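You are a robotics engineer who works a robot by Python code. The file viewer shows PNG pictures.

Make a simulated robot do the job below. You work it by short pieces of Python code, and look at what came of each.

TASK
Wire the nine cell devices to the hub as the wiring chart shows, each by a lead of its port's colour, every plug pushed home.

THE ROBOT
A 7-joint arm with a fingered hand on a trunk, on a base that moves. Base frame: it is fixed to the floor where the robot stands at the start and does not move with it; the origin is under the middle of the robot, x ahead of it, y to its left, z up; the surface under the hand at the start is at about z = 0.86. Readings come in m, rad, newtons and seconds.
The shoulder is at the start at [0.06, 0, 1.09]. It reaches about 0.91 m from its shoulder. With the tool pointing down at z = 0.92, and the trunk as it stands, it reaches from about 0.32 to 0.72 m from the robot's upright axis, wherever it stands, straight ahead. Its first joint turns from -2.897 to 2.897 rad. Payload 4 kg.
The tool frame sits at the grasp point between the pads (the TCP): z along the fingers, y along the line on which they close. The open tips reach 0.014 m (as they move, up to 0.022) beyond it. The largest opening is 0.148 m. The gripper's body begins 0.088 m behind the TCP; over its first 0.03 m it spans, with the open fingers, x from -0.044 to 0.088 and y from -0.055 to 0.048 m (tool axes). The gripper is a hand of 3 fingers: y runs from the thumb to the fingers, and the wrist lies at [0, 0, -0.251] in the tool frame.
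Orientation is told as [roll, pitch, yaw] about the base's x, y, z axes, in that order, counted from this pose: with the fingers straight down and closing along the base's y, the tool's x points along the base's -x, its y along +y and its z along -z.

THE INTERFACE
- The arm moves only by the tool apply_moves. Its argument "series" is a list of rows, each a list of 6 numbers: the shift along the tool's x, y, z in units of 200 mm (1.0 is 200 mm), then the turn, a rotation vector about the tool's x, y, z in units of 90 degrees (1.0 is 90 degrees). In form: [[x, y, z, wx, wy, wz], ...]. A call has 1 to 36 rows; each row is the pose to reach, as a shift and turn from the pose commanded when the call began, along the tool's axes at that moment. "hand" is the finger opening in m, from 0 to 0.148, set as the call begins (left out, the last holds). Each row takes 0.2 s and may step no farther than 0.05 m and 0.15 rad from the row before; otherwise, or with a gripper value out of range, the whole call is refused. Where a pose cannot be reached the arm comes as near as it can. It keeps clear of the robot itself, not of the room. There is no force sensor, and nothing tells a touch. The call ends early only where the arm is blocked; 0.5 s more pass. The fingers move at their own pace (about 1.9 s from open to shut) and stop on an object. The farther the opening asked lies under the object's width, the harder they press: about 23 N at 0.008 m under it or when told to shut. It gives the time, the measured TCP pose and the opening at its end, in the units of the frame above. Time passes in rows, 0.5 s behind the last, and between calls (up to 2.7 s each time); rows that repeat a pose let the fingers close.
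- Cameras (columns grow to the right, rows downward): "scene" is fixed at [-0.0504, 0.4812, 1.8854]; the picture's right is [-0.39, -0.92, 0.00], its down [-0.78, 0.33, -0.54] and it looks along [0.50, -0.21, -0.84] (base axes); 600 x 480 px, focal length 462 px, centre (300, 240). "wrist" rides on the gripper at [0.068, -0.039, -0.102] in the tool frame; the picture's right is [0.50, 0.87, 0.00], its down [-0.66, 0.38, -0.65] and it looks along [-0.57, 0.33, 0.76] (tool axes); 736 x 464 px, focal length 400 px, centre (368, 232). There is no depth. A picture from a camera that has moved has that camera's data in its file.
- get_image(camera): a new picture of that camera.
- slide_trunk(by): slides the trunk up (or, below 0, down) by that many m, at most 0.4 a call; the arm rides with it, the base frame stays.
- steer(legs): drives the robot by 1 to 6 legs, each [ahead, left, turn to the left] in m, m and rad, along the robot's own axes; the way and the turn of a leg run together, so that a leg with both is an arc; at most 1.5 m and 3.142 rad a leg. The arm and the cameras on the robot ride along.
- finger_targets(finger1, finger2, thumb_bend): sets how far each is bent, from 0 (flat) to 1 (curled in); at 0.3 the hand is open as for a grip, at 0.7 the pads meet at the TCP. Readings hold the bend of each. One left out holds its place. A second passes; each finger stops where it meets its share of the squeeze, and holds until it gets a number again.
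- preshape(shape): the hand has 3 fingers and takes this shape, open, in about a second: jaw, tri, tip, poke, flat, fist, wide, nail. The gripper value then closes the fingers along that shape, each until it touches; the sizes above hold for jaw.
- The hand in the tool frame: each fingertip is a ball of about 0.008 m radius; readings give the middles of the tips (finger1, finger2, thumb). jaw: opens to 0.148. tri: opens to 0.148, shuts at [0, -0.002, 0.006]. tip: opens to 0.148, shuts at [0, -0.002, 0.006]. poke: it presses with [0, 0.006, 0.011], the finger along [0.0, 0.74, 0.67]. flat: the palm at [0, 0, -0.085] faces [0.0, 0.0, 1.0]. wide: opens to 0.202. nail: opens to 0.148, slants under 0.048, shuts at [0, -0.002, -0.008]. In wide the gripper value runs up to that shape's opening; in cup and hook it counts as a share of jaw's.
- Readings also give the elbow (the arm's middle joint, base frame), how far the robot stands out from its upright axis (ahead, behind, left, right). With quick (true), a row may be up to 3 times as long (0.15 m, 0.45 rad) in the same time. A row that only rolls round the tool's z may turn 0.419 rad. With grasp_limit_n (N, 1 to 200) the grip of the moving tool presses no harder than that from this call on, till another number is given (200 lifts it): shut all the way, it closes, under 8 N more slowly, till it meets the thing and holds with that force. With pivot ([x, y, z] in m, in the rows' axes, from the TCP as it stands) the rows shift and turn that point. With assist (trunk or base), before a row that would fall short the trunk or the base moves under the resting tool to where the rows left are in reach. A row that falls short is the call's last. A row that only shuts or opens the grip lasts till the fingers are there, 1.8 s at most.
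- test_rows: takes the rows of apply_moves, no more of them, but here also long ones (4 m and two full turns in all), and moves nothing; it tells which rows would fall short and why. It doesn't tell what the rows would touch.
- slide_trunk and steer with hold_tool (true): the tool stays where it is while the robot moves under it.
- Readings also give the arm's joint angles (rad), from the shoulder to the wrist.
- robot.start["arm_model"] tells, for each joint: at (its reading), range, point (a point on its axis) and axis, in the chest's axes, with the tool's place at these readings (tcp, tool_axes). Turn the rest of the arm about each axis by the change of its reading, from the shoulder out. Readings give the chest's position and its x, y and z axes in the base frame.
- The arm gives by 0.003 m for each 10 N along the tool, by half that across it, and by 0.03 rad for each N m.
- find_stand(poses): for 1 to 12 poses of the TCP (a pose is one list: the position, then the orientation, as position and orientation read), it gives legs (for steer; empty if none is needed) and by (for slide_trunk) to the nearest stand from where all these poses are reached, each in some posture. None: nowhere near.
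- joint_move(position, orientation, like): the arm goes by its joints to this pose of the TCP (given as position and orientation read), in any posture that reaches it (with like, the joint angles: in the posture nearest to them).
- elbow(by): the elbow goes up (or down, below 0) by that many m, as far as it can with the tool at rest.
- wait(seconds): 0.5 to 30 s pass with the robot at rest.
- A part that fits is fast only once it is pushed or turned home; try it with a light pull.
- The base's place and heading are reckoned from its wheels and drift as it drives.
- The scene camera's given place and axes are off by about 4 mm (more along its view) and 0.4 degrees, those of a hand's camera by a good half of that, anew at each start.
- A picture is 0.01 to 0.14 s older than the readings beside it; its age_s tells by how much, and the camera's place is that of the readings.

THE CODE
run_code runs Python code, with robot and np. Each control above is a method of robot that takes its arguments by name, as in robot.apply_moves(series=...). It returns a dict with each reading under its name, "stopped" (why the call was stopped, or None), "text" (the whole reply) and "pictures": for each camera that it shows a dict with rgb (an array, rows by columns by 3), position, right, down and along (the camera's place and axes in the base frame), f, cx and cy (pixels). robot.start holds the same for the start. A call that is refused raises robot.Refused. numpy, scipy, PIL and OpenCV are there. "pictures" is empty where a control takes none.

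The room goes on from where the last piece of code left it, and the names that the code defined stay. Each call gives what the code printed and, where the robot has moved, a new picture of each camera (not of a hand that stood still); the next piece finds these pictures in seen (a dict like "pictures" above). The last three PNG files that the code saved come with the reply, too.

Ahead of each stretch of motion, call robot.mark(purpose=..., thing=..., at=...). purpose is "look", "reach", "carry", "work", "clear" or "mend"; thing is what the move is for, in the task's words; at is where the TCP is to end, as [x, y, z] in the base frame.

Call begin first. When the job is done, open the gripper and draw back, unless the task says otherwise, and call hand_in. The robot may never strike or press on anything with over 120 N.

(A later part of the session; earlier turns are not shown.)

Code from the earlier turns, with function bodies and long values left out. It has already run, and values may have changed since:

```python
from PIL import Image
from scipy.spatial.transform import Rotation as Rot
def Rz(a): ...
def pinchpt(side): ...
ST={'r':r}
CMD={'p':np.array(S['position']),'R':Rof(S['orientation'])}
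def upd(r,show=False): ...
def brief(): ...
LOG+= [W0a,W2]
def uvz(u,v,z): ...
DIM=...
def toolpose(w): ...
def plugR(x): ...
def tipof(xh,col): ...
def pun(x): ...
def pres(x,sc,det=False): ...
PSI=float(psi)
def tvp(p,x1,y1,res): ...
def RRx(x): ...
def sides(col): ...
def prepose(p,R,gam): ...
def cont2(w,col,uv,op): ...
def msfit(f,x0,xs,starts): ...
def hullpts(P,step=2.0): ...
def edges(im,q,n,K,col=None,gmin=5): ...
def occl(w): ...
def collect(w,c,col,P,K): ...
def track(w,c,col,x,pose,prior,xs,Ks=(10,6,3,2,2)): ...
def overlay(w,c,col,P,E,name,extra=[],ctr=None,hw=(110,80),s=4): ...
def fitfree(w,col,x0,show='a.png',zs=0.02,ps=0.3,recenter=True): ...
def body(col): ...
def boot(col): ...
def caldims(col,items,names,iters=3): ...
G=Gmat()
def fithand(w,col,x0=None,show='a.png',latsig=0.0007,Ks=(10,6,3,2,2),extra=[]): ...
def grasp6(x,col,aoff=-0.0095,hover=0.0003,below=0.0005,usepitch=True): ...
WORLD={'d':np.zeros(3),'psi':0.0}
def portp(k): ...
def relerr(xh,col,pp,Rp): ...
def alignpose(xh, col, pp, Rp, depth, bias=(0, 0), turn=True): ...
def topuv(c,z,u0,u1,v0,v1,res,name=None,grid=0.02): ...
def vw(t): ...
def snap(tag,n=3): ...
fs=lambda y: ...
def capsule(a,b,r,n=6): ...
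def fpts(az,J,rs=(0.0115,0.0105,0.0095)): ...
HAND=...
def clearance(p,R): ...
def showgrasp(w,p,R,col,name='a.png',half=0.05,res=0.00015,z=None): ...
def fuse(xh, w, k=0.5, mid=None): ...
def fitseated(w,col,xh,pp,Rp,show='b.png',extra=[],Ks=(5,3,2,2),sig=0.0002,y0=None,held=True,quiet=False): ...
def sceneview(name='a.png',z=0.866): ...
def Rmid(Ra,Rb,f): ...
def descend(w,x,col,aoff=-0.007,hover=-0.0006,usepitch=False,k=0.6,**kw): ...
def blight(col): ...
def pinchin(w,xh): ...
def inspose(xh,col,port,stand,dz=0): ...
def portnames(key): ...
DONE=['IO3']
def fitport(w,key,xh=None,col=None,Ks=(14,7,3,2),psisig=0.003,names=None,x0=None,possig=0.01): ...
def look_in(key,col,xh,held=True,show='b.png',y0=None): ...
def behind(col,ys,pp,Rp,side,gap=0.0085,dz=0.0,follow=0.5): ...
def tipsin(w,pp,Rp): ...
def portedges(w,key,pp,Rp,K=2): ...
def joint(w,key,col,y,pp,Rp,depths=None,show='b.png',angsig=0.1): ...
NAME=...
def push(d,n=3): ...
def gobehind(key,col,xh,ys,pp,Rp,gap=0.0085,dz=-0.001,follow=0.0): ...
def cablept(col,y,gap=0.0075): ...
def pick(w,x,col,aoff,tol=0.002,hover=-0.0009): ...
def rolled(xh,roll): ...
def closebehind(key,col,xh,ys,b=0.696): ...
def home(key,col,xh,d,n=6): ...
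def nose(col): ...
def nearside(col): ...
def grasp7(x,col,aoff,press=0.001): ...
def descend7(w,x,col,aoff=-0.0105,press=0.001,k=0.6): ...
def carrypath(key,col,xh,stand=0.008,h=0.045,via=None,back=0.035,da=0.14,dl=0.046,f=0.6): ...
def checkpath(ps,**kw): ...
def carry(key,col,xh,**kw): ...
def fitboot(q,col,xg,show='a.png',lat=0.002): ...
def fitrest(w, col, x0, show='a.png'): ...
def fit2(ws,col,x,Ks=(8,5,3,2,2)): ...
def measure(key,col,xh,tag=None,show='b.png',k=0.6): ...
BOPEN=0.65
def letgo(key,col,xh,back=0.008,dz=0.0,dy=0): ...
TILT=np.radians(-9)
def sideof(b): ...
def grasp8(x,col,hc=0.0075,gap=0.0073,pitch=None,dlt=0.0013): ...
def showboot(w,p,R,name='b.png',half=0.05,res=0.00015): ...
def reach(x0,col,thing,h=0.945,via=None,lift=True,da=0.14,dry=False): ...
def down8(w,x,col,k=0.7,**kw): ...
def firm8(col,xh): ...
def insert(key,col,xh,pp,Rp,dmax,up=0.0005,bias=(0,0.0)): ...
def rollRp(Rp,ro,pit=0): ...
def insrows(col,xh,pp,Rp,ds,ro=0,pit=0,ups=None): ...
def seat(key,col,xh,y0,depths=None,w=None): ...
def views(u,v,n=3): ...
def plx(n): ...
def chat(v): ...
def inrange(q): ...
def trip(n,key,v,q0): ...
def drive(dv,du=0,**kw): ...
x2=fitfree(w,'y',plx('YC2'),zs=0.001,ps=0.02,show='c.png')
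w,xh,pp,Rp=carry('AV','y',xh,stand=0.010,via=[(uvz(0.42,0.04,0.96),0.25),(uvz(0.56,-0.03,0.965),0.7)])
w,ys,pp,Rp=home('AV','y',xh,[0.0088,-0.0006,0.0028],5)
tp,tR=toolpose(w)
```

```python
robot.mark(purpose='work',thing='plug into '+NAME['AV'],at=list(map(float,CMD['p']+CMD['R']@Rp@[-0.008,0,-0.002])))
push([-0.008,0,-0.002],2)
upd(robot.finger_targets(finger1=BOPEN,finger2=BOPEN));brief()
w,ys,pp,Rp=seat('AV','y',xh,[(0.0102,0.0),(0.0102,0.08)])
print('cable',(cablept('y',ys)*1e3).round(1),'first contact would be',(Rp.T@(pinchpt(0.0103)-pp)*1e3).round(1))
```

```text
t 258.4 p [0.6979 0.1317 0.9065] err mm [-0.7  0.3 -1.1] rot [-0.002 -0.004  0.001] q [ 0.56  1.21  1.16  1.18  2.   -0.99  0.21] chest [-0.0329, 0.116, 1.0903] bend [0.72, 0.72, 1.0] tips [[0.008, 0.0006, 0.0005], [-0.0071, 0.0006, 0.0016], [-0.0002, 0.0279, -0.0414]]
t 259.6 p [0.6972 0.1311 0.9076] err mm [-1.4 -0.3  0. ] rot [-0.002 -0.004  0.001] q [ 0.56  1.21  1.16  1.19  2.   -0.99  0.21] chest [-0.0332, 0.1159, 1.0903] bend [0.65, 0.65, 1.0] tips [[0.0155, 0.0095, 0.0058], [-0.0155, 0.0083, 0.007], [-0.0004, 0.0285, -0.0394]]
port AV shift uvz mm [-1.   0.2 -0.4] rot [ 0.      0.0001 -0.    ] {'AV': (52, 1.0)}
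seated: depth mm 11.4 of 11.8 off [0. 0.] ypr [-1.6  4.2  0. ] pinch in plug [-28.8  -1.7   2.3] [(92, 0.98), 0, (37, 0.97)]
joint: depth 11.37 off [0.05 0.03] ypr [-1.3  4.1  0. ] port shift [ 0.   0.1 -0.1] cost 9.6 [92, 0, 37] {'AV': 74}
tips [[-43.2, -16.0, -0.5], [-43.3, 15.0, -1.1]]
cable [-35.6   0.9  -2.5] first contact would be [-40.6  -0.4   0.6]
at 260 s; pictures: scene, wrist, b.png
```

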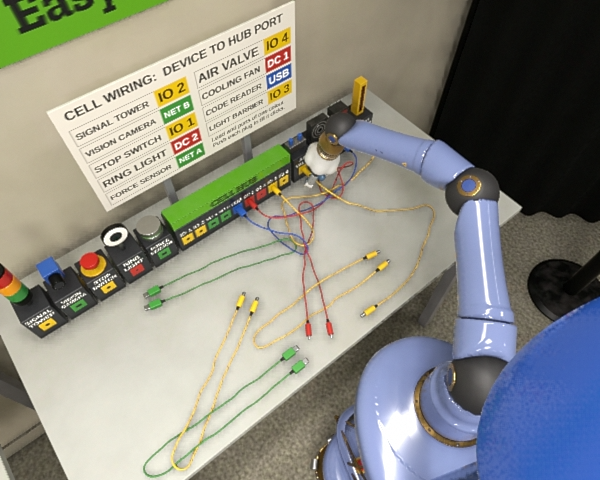

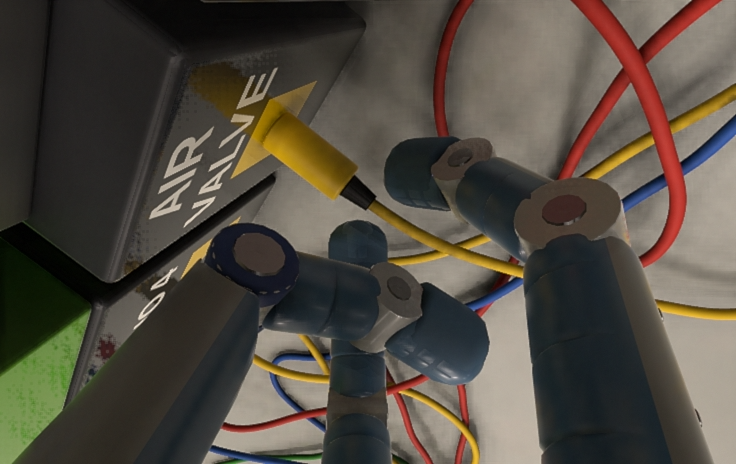

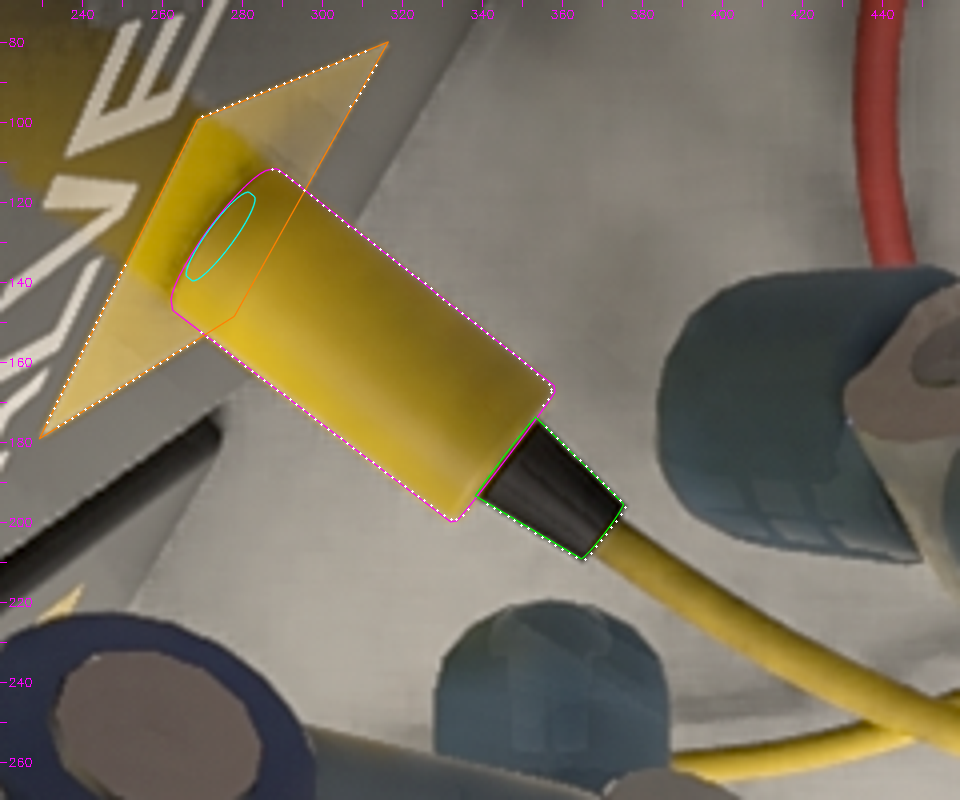

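```python
keep=(w,ys,pp,Rp)
dsave=np.array(WORLD['d'])
for key,col in (('IO3','y'),('LB','y'),('CF','r'),('DC1','r'),('CR','b'),('USB','b')):
    L_=[q_ for q_ in LOG if q_['tag'].startswith(key)]
    q_=L_[-1];print('==',key,q_['tag'],q_['r']['t'],q_['r']['bend'])
    try:
        WORLD['d']=np.array([0,0.0012,0.0009]) if key in('CF','DC1','LB') else np.zeros(3)
        _=seat(key,col,xh,[(DIM[col]['nl']-0.0003,0.0)],w=q_)
        import shutil;shutil.copy('b.png',key+'.png')
    except Exception as e: print(e)
WORLD['d']=dsave
w,ys,pp,Rp=keep
Image.fromarray(np.hstack([np.array(Image.open(k+'.png').convert('RGB').resize((600,500))) for k in('IO3','LB')])).save('c.png')
```

```text
== IO3 IO3q 77.9 [0.62, 0.62, 1.0]
port IO3 shift uvz mm [-1.1  1.5  2.1] rot [-0.0003  0.0003  0.0002] {'IO4': (77, 1.0), 'DC2': (37, 1.0)}
seated: depth mm 11.6 of 11.8 off [0. 0.] ypr [-0.4 -0.4 -0. ] pinch in plug [-26.    0.1 -11.2] [(82, 0.95), 0, (38, 0.84)]
joint: depth 11.59 off [0.03 0.04] ypr [-0.6 -0.2 -0. ] port shift [-0.  -0.1  0. ] cost 36.7 [82, 0, 38] {'IO4': 115, 'DC2': 56, 'IO3': 104}
tips [[-39.6, -19.1, -11.3], [-40.8, 20.1, -10.6]]
== LB LBin 174.9 [0.62, 0.62, 1.0]
port LB shift uvz mm [ 1.1 -1.   0.2] rot [-0.  0.  0.] {'LB': (68, 1.0)}
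seated: depth mm 11.9 of 11.8 off [0. 0.] ypr [-0.4 -0.3 -0. ] pinch in plug [-27.4  -0.7  -7.1] [(80, 0.9), 0, (37, 0.54)]
joint: depth 11.95 off [0.08 0.06] ypr [ 0.2 -0.8 -0. ] port shift [-0.  -0.   0.1] cost 15.1 [79, 0, 37] {'LB': 100}
tips [[-41.5, -20.4, -7.3], [-40.9, 19.7, -6.7]]
== CF CFin 218.7 [0.65, 0.65, 1.0]
port CF shift uvz mm [0. 0. 0.] rot [0. 0. 0.] {}
seated: depth mm 8.9 of 8.8 off [0. 0.] ypr [-0.8 -5.4  0. ] pinch in plug [-26.6   1.   -1.9] [(66, 0.41), 0, (25, 0.04)]
joint: depth 8.77 off [0.03 0.03] ypr [ 1.5 -2.3  0. ] port shift [-0.   0.8  1.3] cost 6.3 [93, 0, 26] {'CF': 63}
tips [[-39.4, -13.9, 0.9], [-41.1, 15.5, 0.3]]
== DC1 DC1in 237.8 [0.65, 0.65, 1.0]
port DC1 shift uvz mm [-1.1  0.1 -0. ] rot [-0.      0.      0.0003] {'DC2': (71, 1.0)}
seated: depth mm 8.8 of 8.8 off [-0.1 -0.1] ypr [ 1.9 -0.4  0. ] pinch in plug [-27.2   0.2   2. ] [(96, 0.94), 0, (36, 0.58)]
joint: depth 8.70 off [-0.13 -0.1 ] ypr [ 1.5 -0.8  0. ] port shift [ 0.1  0.1 -0.4] cost 21.2 [95, 0, 36] {'DC2': 108, 'DC1': 112}
tips [[-42.1, -16.1, 1.1], [-39.8, 13.3, 4.0]]
== CR CRin 110.1 [0.62, 0.62, 0.99]
port CR shift uvz mm [0. 0. 0.] rot [0. 0. 0.] {}
seated: depth mm 8.4 of 9.0 off [0.1 0. ] ypr [ 0.1 -6.8  0.7] pinch in plug [-25.1   0.4  -6.6] [(94, 0.56), 0, (31, 0.19)]
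joint: depth 8.51 off [0.13 0.11] ypr [-0.4 -2.7  0.3] port shift [-0.1 -0.3  1.6] cost 20.3 [98, 0, 34] {'CR': 66}
tips [[-39.6, -18.5, -3.4], [-39.8, 20.3, -3.4]]
== USB USBin 132.5 [0.62, 0.62, 1.0]
port USB shift uvz mm [-0.3 -0.2  1.4] rot [-0.  0.  0.] {'NB': (33, 1.0)}
seated: depth mm 8.6 of 9.0 off [0.1 0. ] ypr [ 1.6 -0.1  0.1] pinch in plug [-25.1  -2.2  -5. ] [(98, 0.98), 0, (34, 0.76)]
joint: depth 8.49 off [0.06 0.05] ypr [ 2.5 -0.6 -2. ] port shift [0.  0.1 0.2] cost 15.1 [97, 0, 34] {'NB': 49, 'USB': 80}
tips [[-39.1, -22.8, -5.2], [-39.2, 16.2, -4.9]]
at 260 s; pictures: b.png, USB.png, c.png
```

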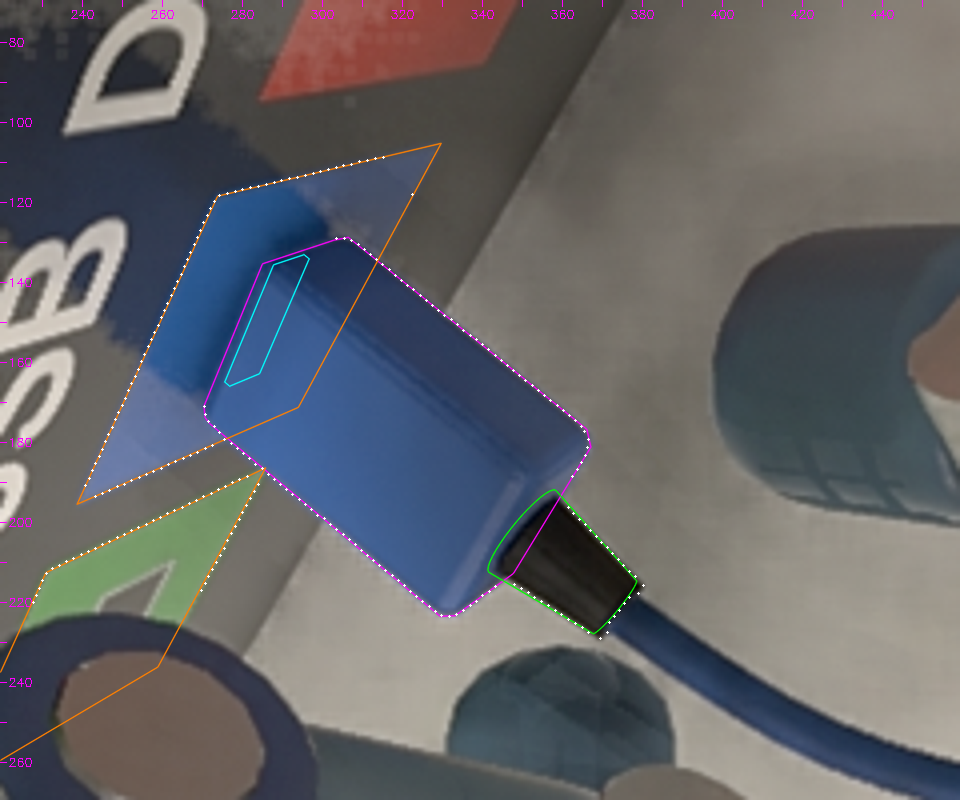

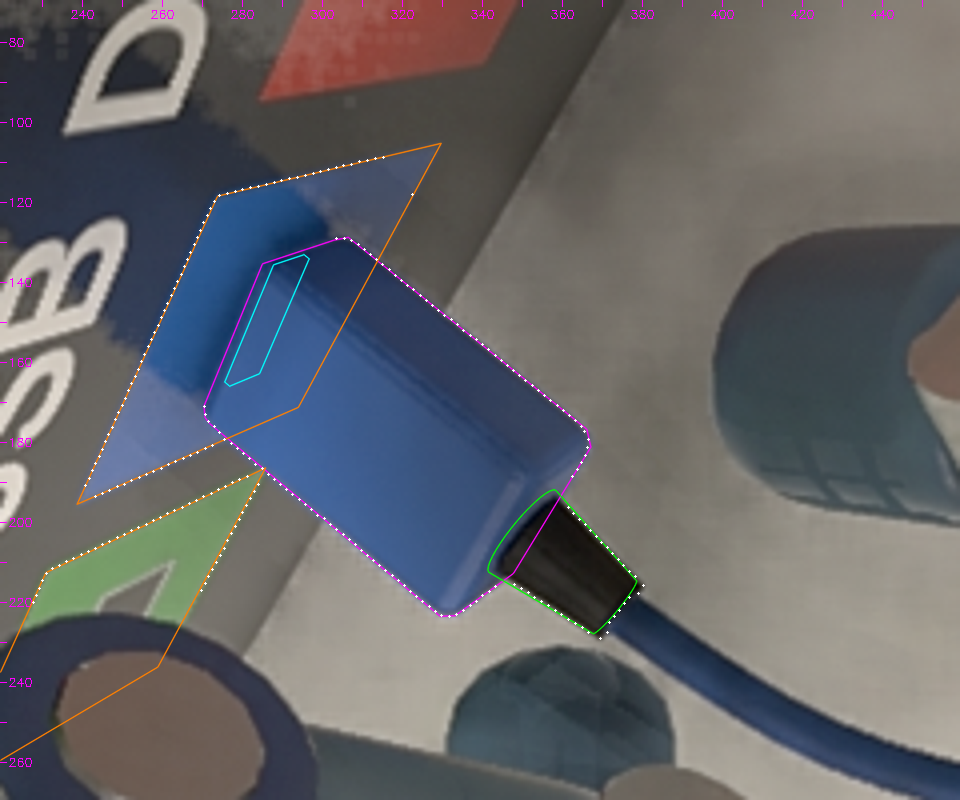

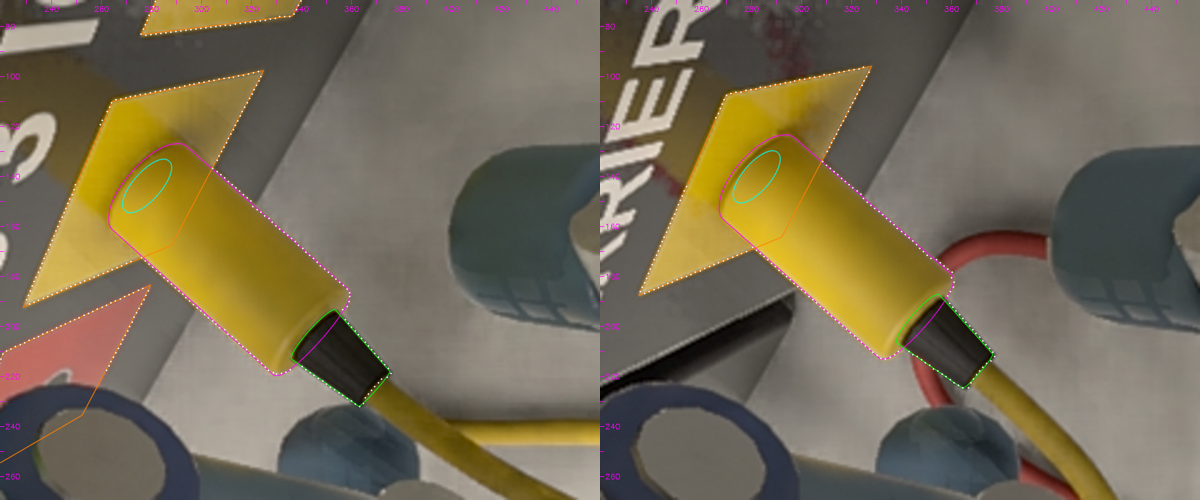

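```python
d=cablept('y',ys,gap=0.008)+[0,0,-0.0012]-Rp.T@(pinchpt(0.0103)-pp);print(d*1e3)
push(d,2)
upd(robot.finger_targets(finger1=0.85,finger2=0.85));brief()
w,ys,pp,Rp=seat('AV','y',xh,[(0.0115,0.0),(0.0115,0.06)]);print('cable',(cablept('y',ys)*1e3).round(1))
```

```text
[ 4.5071  1.2781 -4.3551]
t 260.6 p [0.7018 0.133  0.9033] err mm [-0.8 -0.9  0.1] rot [-0.002 -0.004  0.001] q [ 0.54  1.22  1.15  1.16  1.99 -1.    0.21] chest [-0.0332, 0.1159, 1.0903] bend [0.65, 0.65, 1.0] tips [[0.0155, 0.0095, 0.0058], [-0.0155, 0.0083, 0.007], [0.0004, 0.0279, -0.0375]]
t 261.7 p [0.6998 0.1336 0.9037] err mm [-2.8 -0.3  0.5] rot [-0.002 -0.001 -0.003] q [ 0.54  1.22  1.15  1.17  1.99 -0.99  0.21] chest [-0.0334, 0.1158, 1.0903] bend [0.71, 0.71, 1.0] tips [[0.0088, 0.0029, 0.0008], [-0.0083, 0.0027, 0.0013], [0.0002, 0.0281, -0.0393]]
port AV shift uvz mm [-0.2  0.1  1.1] rot [0.     0.     0.0001] {'AV': (53, 0.98)}
seated: depth mm 11.2 of 11.8 off [0.1 0. ] ypr [-5.1  1.3 -0. ] pinch in plug [-21.3  -2.9   1.8] [(88, 0.7), 0, (14, 1.0)]
joint: depth 11.27 off [0.18 0.12] ypr [-3.6  0.5 -0. ] port shift [-0.   0.   0.3] cost 20.1 [87, 0, 12] {'AV': 73}
tips [[-35.7, -8.2, 1.0], [-36.2, 8.9, 0.6]]
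cable [-35.8   2.4  -0.2]
at 262 s; pictures: scene, wrist, b.png
```

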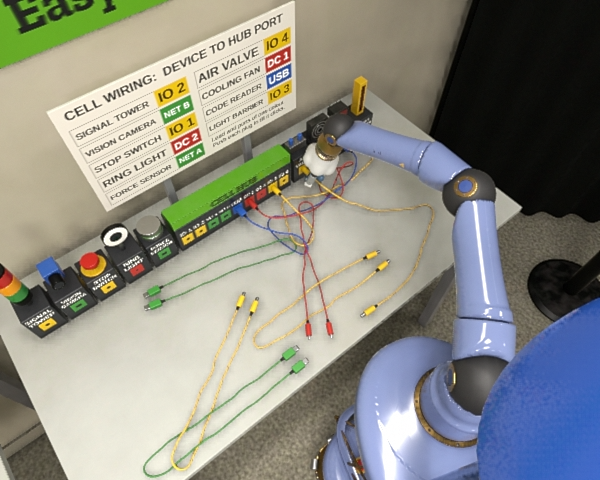

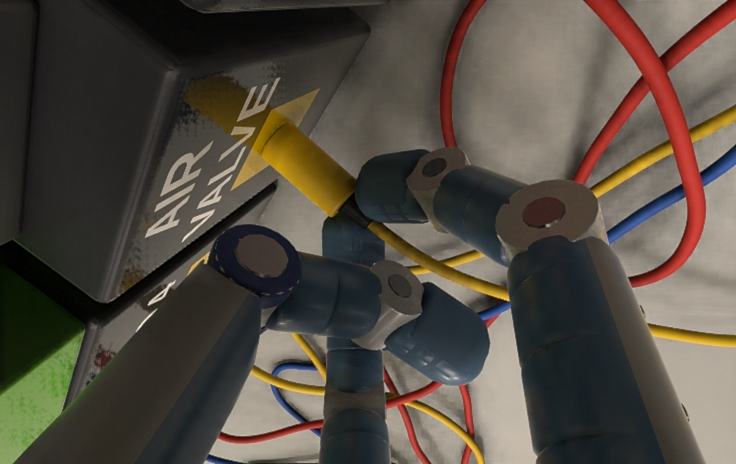

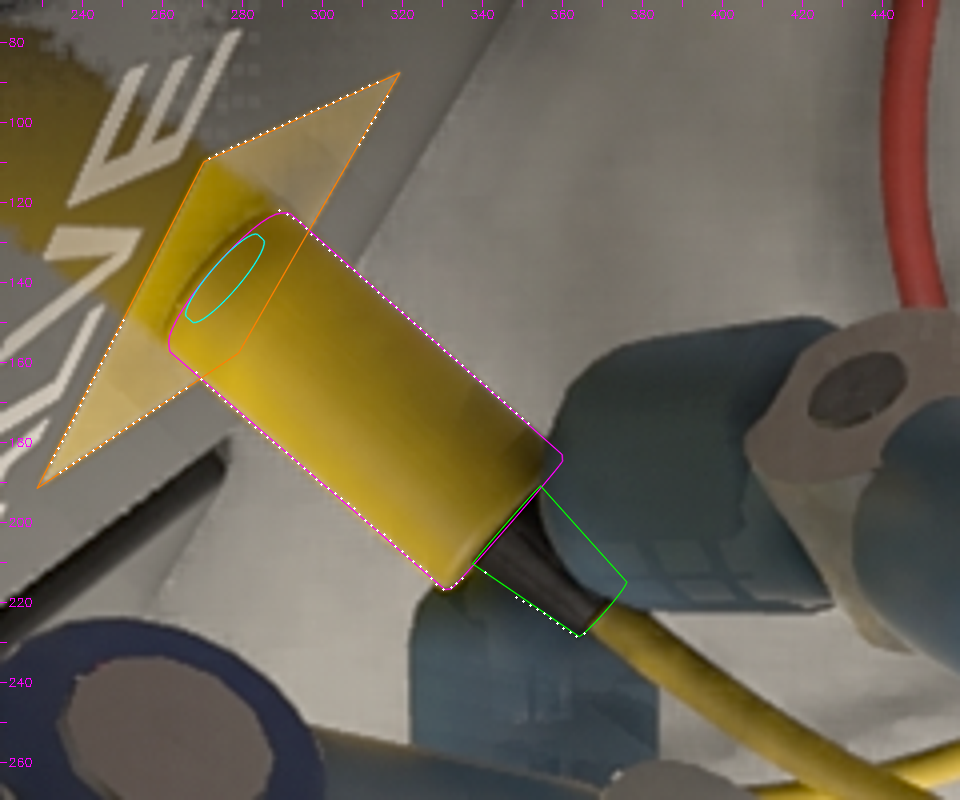

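```python
w,ys,pp,Rp=home('AV','y',xh,[0.0035,-0.001,0.0005],3)
```

```text
t 262.3 p [0.7037 0.1325 0.9022] err mm [-2.5 -1.3 -1.5] rot [-0.003  0.001 -0.003] q [ 0.53  1.23  1.15  1.15  2.   -1.    0.2 ] chest [-0.0327, 0.1158, 1.0895] bend [0.71, 0.71, 1.0] tips [[0.008, 0.0039, 0.0005], [-0.0078, 0.0051, 0.002], [0.0002, 0.0281, -0.0393]]
port AV shift uvz mm [ 0.1 -0.1 -0.9] rot [ 0.  0. -0.] {'AV': (48, 1.0)}
seated: depth mm 11.2 of 11.8 off [0.1 0.1] ypr [-3.7  0.4 -0. ] pinch in plug [-21.3  -2.3   0.5] [(89, 0.74), 0, (14, 1.0)]
joint: depth 11.24 off [0.14 0.1 ] ypr [-2.5 -0.1 -0. ] port shift [-0.   0.1  0.3] cost 16.9 [89, 0, 13] {'AV': 67}
tips [[-35.2, -7.8, 1.0], [-36.6, 7.9, -0.8]]
cable [-35.8   1.7   0.2]
at 262 s; pictures: scene, wrist, b.png
```

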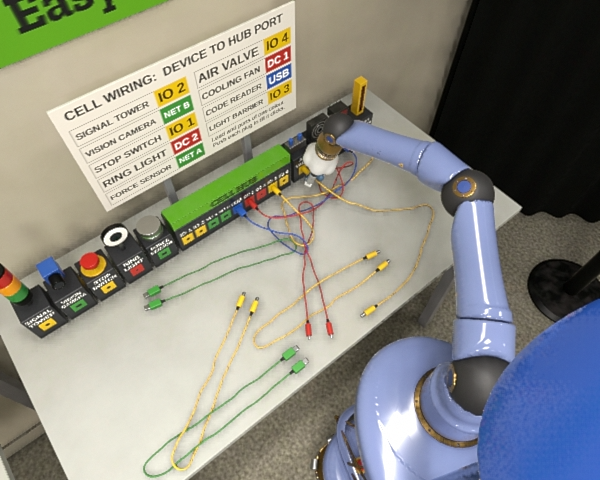

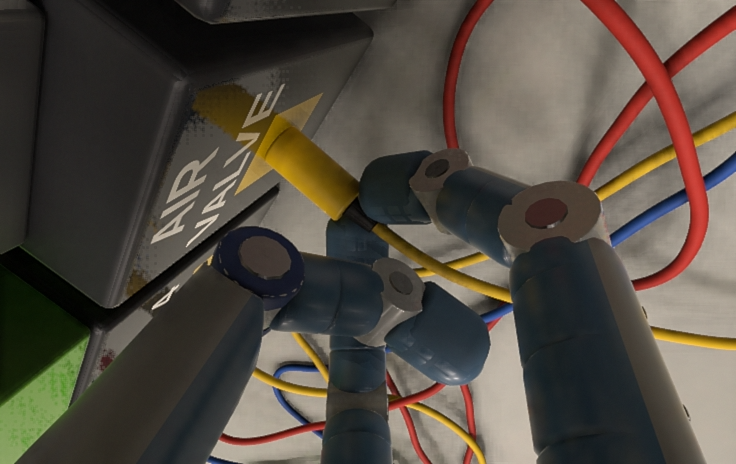

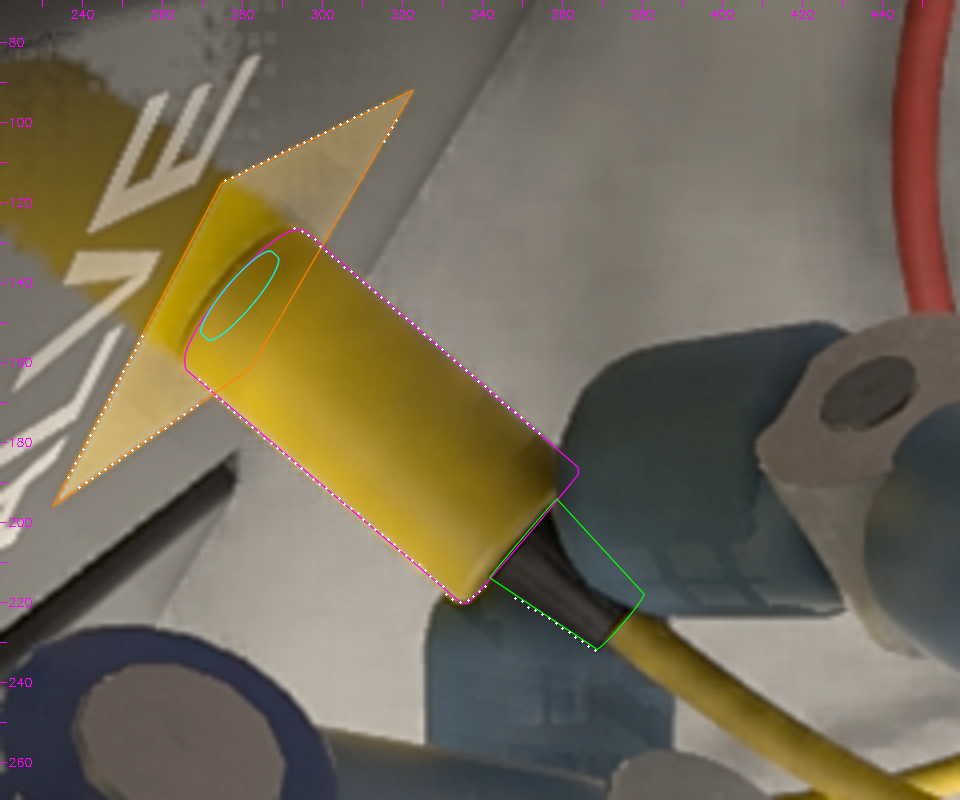

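```python
w,ys,pp,Rp=home('AV','y',xh,[0.003,-0.0006,0.001],3)
```

```text
t 263.1 p [0.7041 0.1323 0.9029] err mm [-5.2 -1.7 -1.8] rot [-0.002  0.    -0.002] q [ 0.52  1.23  1.15  1.13  2.   -1.01  0.19] chest [-0.033, 0.1158, 1.0895] bend [0.71, 0.71, 1.0] tips [[0.0083, 0.0065, 0.0018], [-0.0085, 0.0067, 0.0017], [0.0002, 0.0281, -0.0393]]
port AV shift uvz mm [-0.4 -0.2 -0. ] rot [-0.  0.  0.] {'AV': (81, 0.95)}
seated: depth mm 11.5 of 11.8 off [0.1 0. ] ypr [-2.9  0.5 -0. ] pinch in plug [-21.   -2.2  -0.4] [(90, 0.9), 0, (18, 1.0)]
joint: depth 11.43 off [0.12 0.08] ypr [-1.8 -0.3  0. ] port shift [ 0.   0.2 -0.1] cost 18.2 [90, 0, 18] {'AV': 115}
tips [[-34.8, -8.9, -0.7], [-35.9, 7.9, -0.6]]
cable [-35.7   1.2   0.3]
at 263 s; pictures: scene, wrist, b.png
```

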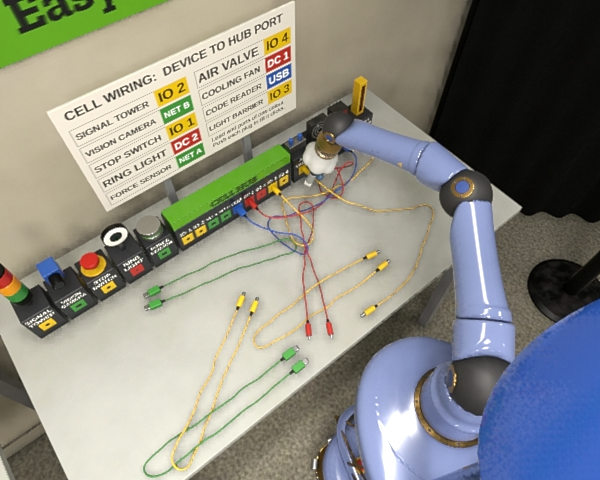

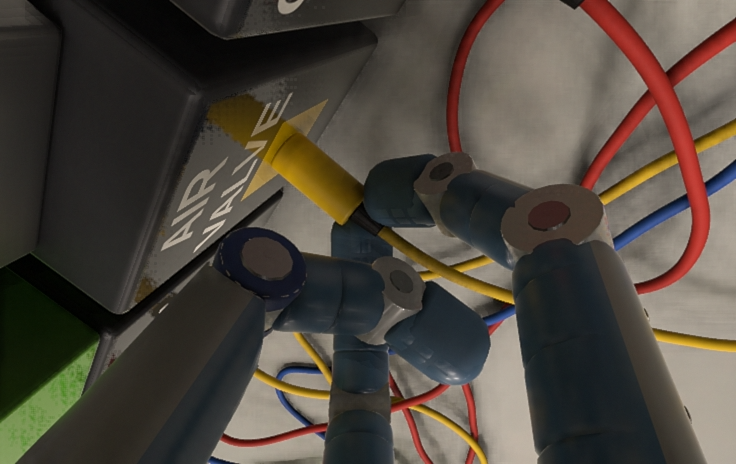

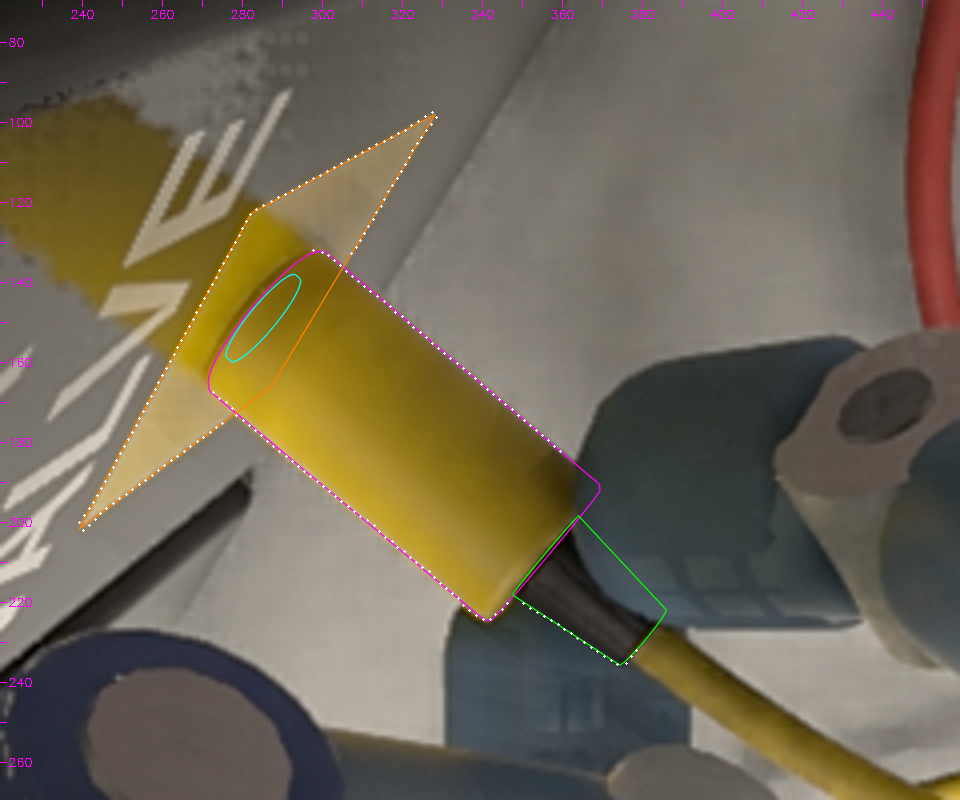

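```python
w,ys,pp,Rp=letgo('AV','y',xh,back=0.009)
DONE.append('AV');sceneview('c.png')
```

```text
t 264.7 p [0.6997 0.1309 0.9048] err mm [-0.9 -0.8  0.1] rot [-0.002 -0.002 -0.001] q [ 0.55  1.22  1.15  1.17  2.   -0.99  0.21] chest [-0.0319, 0.1171, 1.0906] bend [0.71, 0.71, 1.0] tips [[0.0082, 0.0029, 0.0012], [-0.0077, 0.0017, 0.0016], [0.0002, 0.0281, -0.0393]]
t 266.6 p [0.7001 0.1312 0.9044] err mm [-0.5 -0.5 -0.3] rot [-0.001 -0.004 -0.   ] q [ 0.55  1.22  1.15  1.17  2.   -0.99  0.21] chest [-0.0323, 0.1171, 1.0907] bend [0.65, 0.65, 1.0] tips [[0.0159, 0.0087, 0.0066], [-0.015, 0.008, 0.0065], [-0.0003, 0.0275, -0.038]]
port AV shift uvz mm [0.3 0.4 1. ] rot [0.     0.     0.0001] {'AV': (50, 0.98)}
seated: depth mm 11.1 of 11.8 off [0.1 0. ] ypr [-1.4  2.  -0. ] pinch in plug [-25.7  -1.7  -3.3] [(96, 0.96), 0, (39, 1.0)]
joint: depth 11.21 off [0.09 0.06] ypr [-1.1  2.  -0. ] port shift [-0.  -0.   0.2] cost 12.0 [97, 0, 39] {'AV': 70}
tips [[-39.6, -16.1, -5.1], [-40.7, 14.8, -4.6]]
at 267 s; pictures: scene, wrist, b.png, c.png
```

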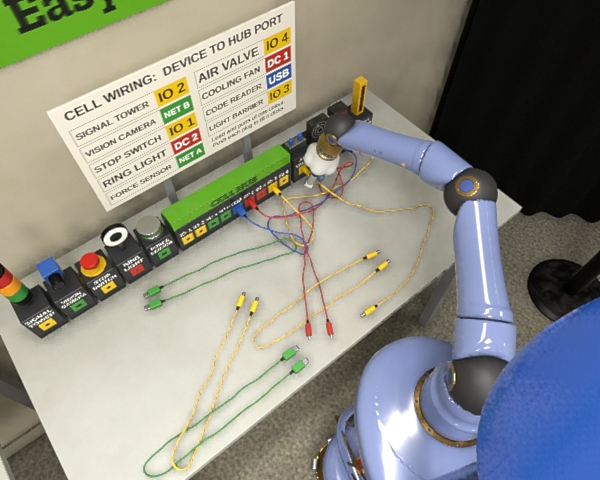

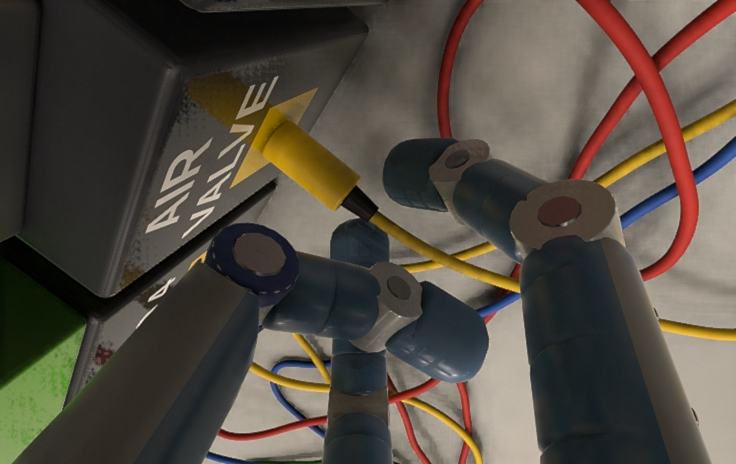

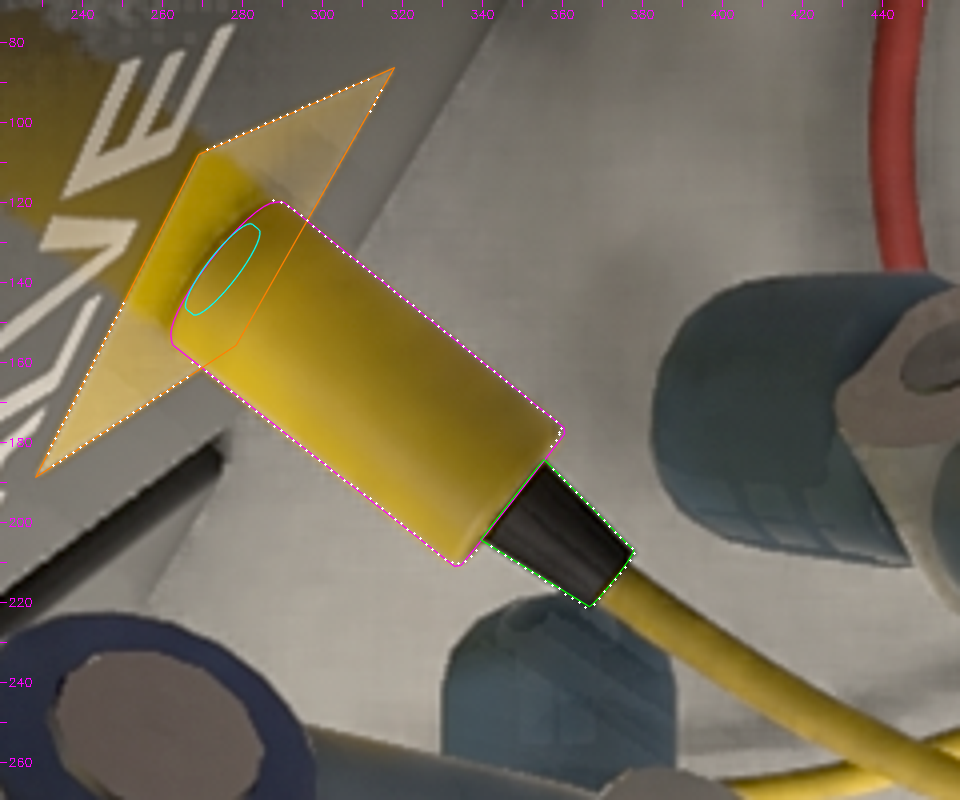

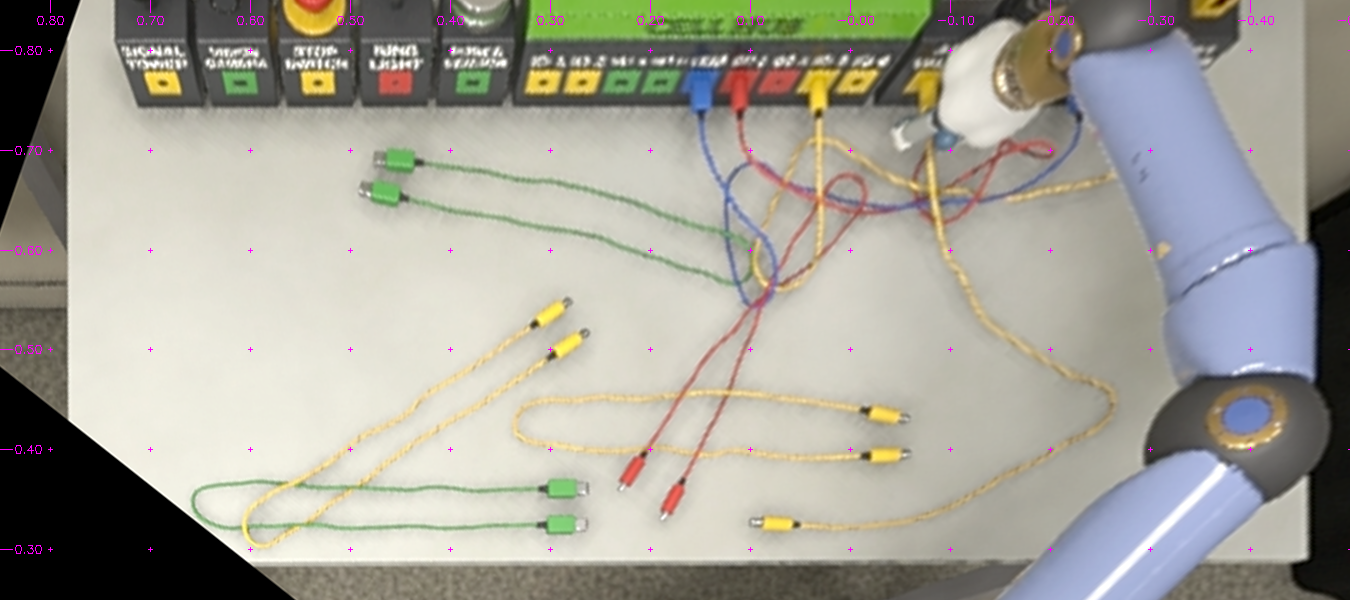

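```python
w,x=reach(x2,'y','yellow plug for hub port IO 4')
```

```text
rows 14 min clearance 19.5 every row is in reach
t 269.8 p [0.2991 0.1257 0.9058] err mm [-1.1 -0.   0.9] rot [-0.002 -0.    -0.002] q [ 1.45  1.29  1.63  2.4   2.1  -1.17 -0.92] chest [-0.0332, 0.1158, 1.0899] bend [0.65, 0.65, 1.0] tips [[0.0159, 0.0087, 0.0066], [-0.015, 0.008, 0.0065], [-0.0003, 0.0275, -0.038]]
plug y [0.2933 0.1586 0.8679] above rest mm 0.3 yaw 1.781 pitch,roll deg [-0.2  0. ] [(100, 1.0), (36, 0.83), (29, 0.97)]
at 270 s; pictures: scene, wrist, a.png, b.png
```

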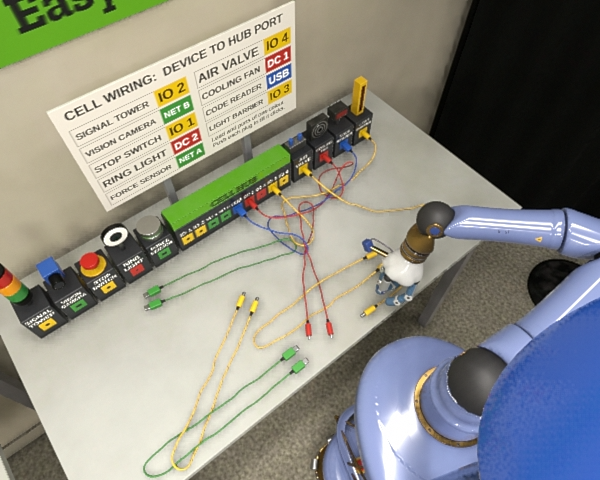

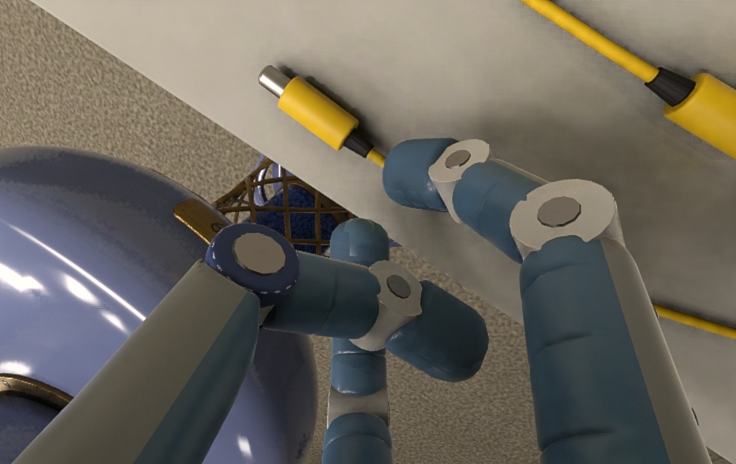

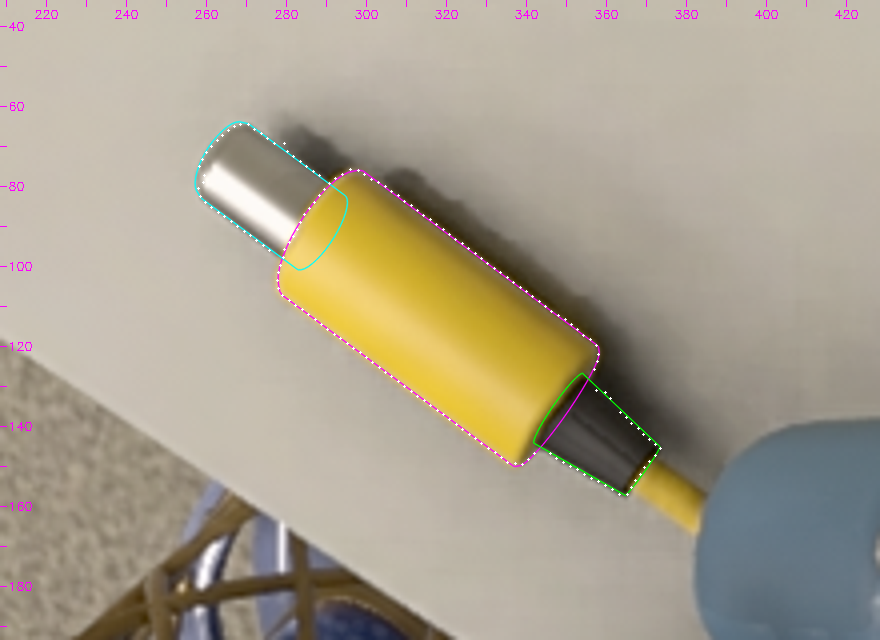

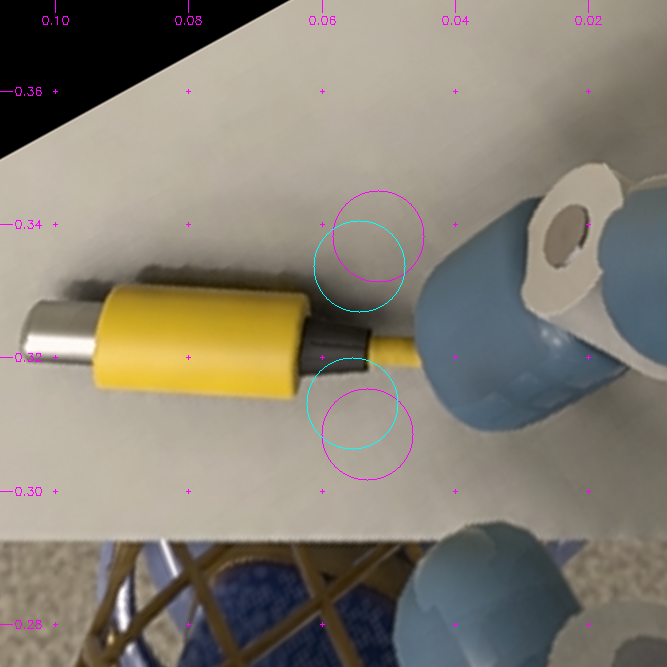

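```python
def take(w,x,col,hc=0.0062,**kw):
    q,xh=down8(w,x,col,hc=hc,**kw)
    fc=(plugR(xh).T@(pinchpt(0.0103)-xh[:3])*1e3)
    if not(-25<fc[0]+ (DIM[col]['L']-0.0278)*500<-19.5 and abs(fc[1])<2.5 and -1.5<fc[2]<3.6): print('CHECK');return q,xh
    upd(robot.finger_targets(finger1=0.85,finger2=0.85));T=np.array(ST['r']['fingertips'])
    if T[:2,1].mean()>0.0018: print('weak',T[:2].tolist());return firm8(col,xh)
    brief();q=snap('firm');T=np.array(q['r']['fingertips']);mid=(T[0]+T[1])/2
    x=xh.copy();x[:3]=mid+plugR(xh)@np.array([DIM[col]['L']/2+0.0075,0,-0.004])
    return q,fitboot(q,col,x)
q,xh=take(w,x,'y')
```

```text
t 271.1 p [0.2983 0.1413 0.8768] err mm [ 1.5 -0.7  2.8] rot [0.001 0.001 0.002] q [ 1.39  1.3   1.53  2.44  2.   -1.08 -0.86] chest [-0.0334, 0.1156, 1.09] bend [0.66, 0.66, 0.99] tips [[0.0141, 0.0065, 0.0051], [-0.0141, 0.0077, 0.0054], [0.0001, 0.0283, -0.0387]]
hand: centre(G) mm [19.5 -0.5 -6.6] ypr [ 0.2  8.3 -0. ] pinch in plug mm [-23.    0.6   1.9] half gap 14.1 tip(G) [45.  -0.4 -2.9] [(86, 0.95), (44, 0.91), (17, 1.0)]
first contact at [-21.7   0.5   1.6]
weak [[0.0091, 0.0041, 0.0033], [-0.0086, 0.004, 0.003]]
t 273.1 p [0.2958 0.144  0.8747] err mm [-1.   2.   0.7] rot [0.001 0.001 0.002] q [ 1.39  1.3   1.52  2.44  2.   -1.08 -0.85] chest [-0.0332, 0.1158, 1.0899] bend [0.72, 0.72, 1.0] tips [[0.0076, -0.0005, 0.0008], [-0.0081, -0.0002, 0.0028], [0.0001, 0.0277, -0.0412]]
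hand: centre(G) mm [23.4 -0.1 -0.4] ypr [ 1.   8.4 -0. ] pinch in plug mm [-22.    0.7   2.3] half gap 7.8 tip(G) [48.8  0.4  3.4] [(89, 0.97), (44, 0.89), (1, 1.0)]
at 273 s; pictures: scene, wrist, a.png
```

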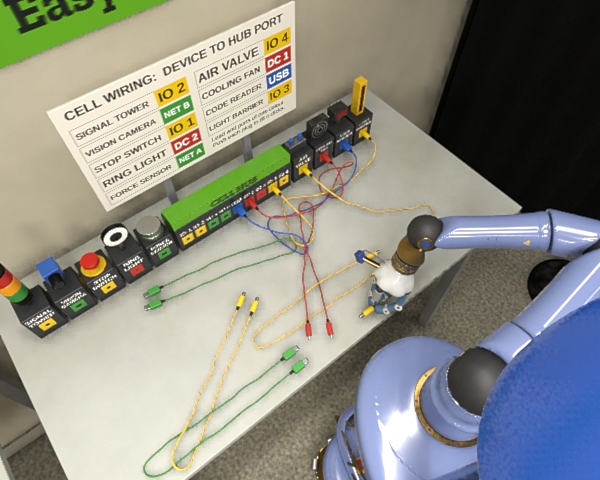

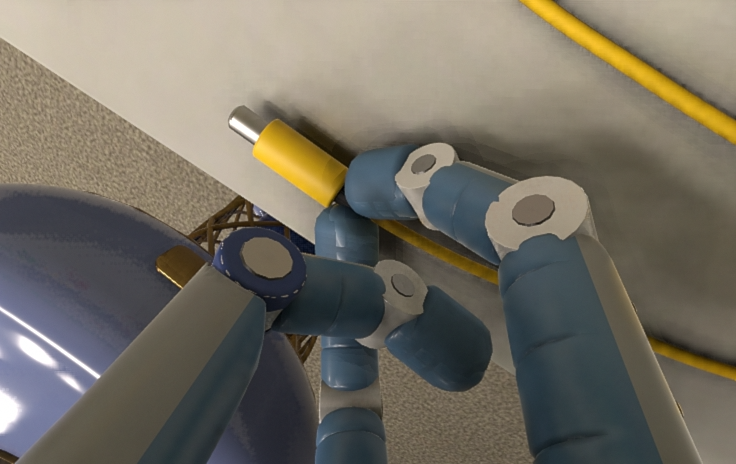

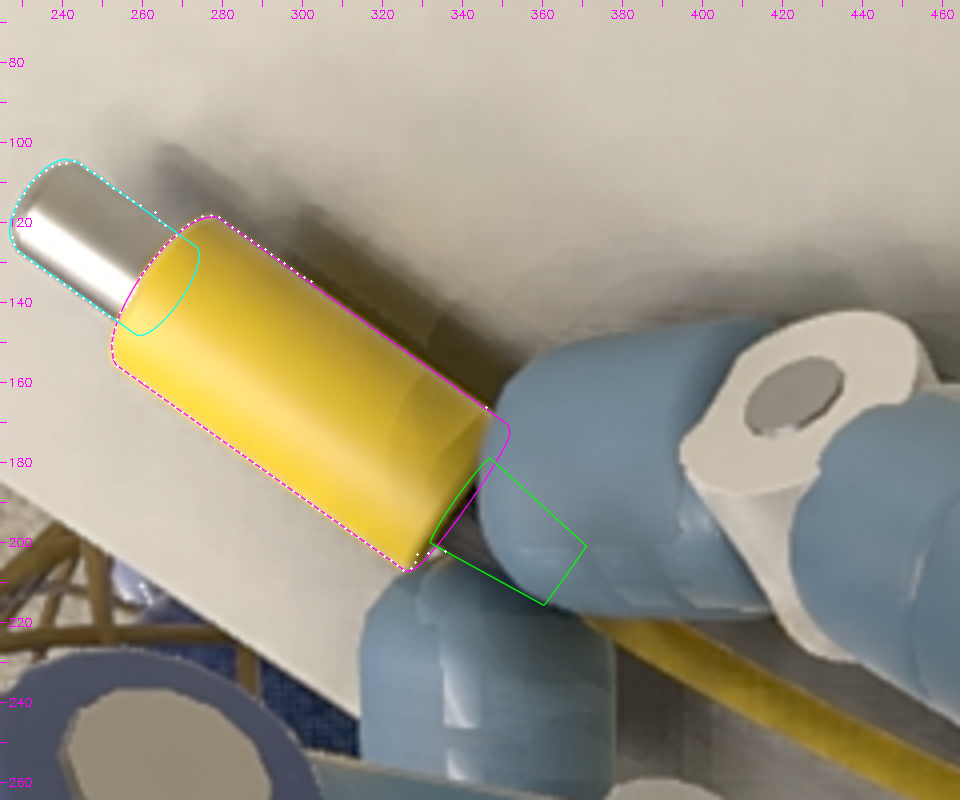

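```python
w,xh,pp,Rp=carry('IO4','y',xh,stand=0.008,via=[(uvz(0.38,0.03,0.965),0.22),(uvz(0.55,0.0,0.97),0.7)])
```

```text
rows 15 min clearance 38.3 every row is in reach
t 276.6 p [0.6606 0.192  0.9016] err mm [ 0.5  0.9 -1.7] rot [-0.001  0.004  0.002] q [ 0.5   1.09  1.07  1.41  1.96 -0.89  0.53] chest [-0.0321, 0.115, 1.0894] bend [0.72, 0.72, 1.0] tips [[0.0076, -0.0005, 0.0008], [-0.0071, 0.0011, 0.0018], [0.0001, 0.0277, -0.0412]]
hand: centre(G) mm [23.6  1.4 -2.7] ypr [ 2.3 10.4 -0. ] pinch in plug mm [-22.7  -0.7   5.6] half gap 7.4 tip(G) [48.9  2.4  2. ] [(102, 0.96), (45, 0.82), 0]
port IO4 shift uvz mm [-1.3 -0.1 -0.3] rot [-0.0004 -0.      0.0018] {'IO4': (96, 1.0), 'DC2': (56, 0.96)}
tip from socket (in, left, up) mm [-7.56  2.22 -2.2 ] ypr [1.4 1.8 0.1]
at 277 s; pictures: scene, wrist, b.png
```

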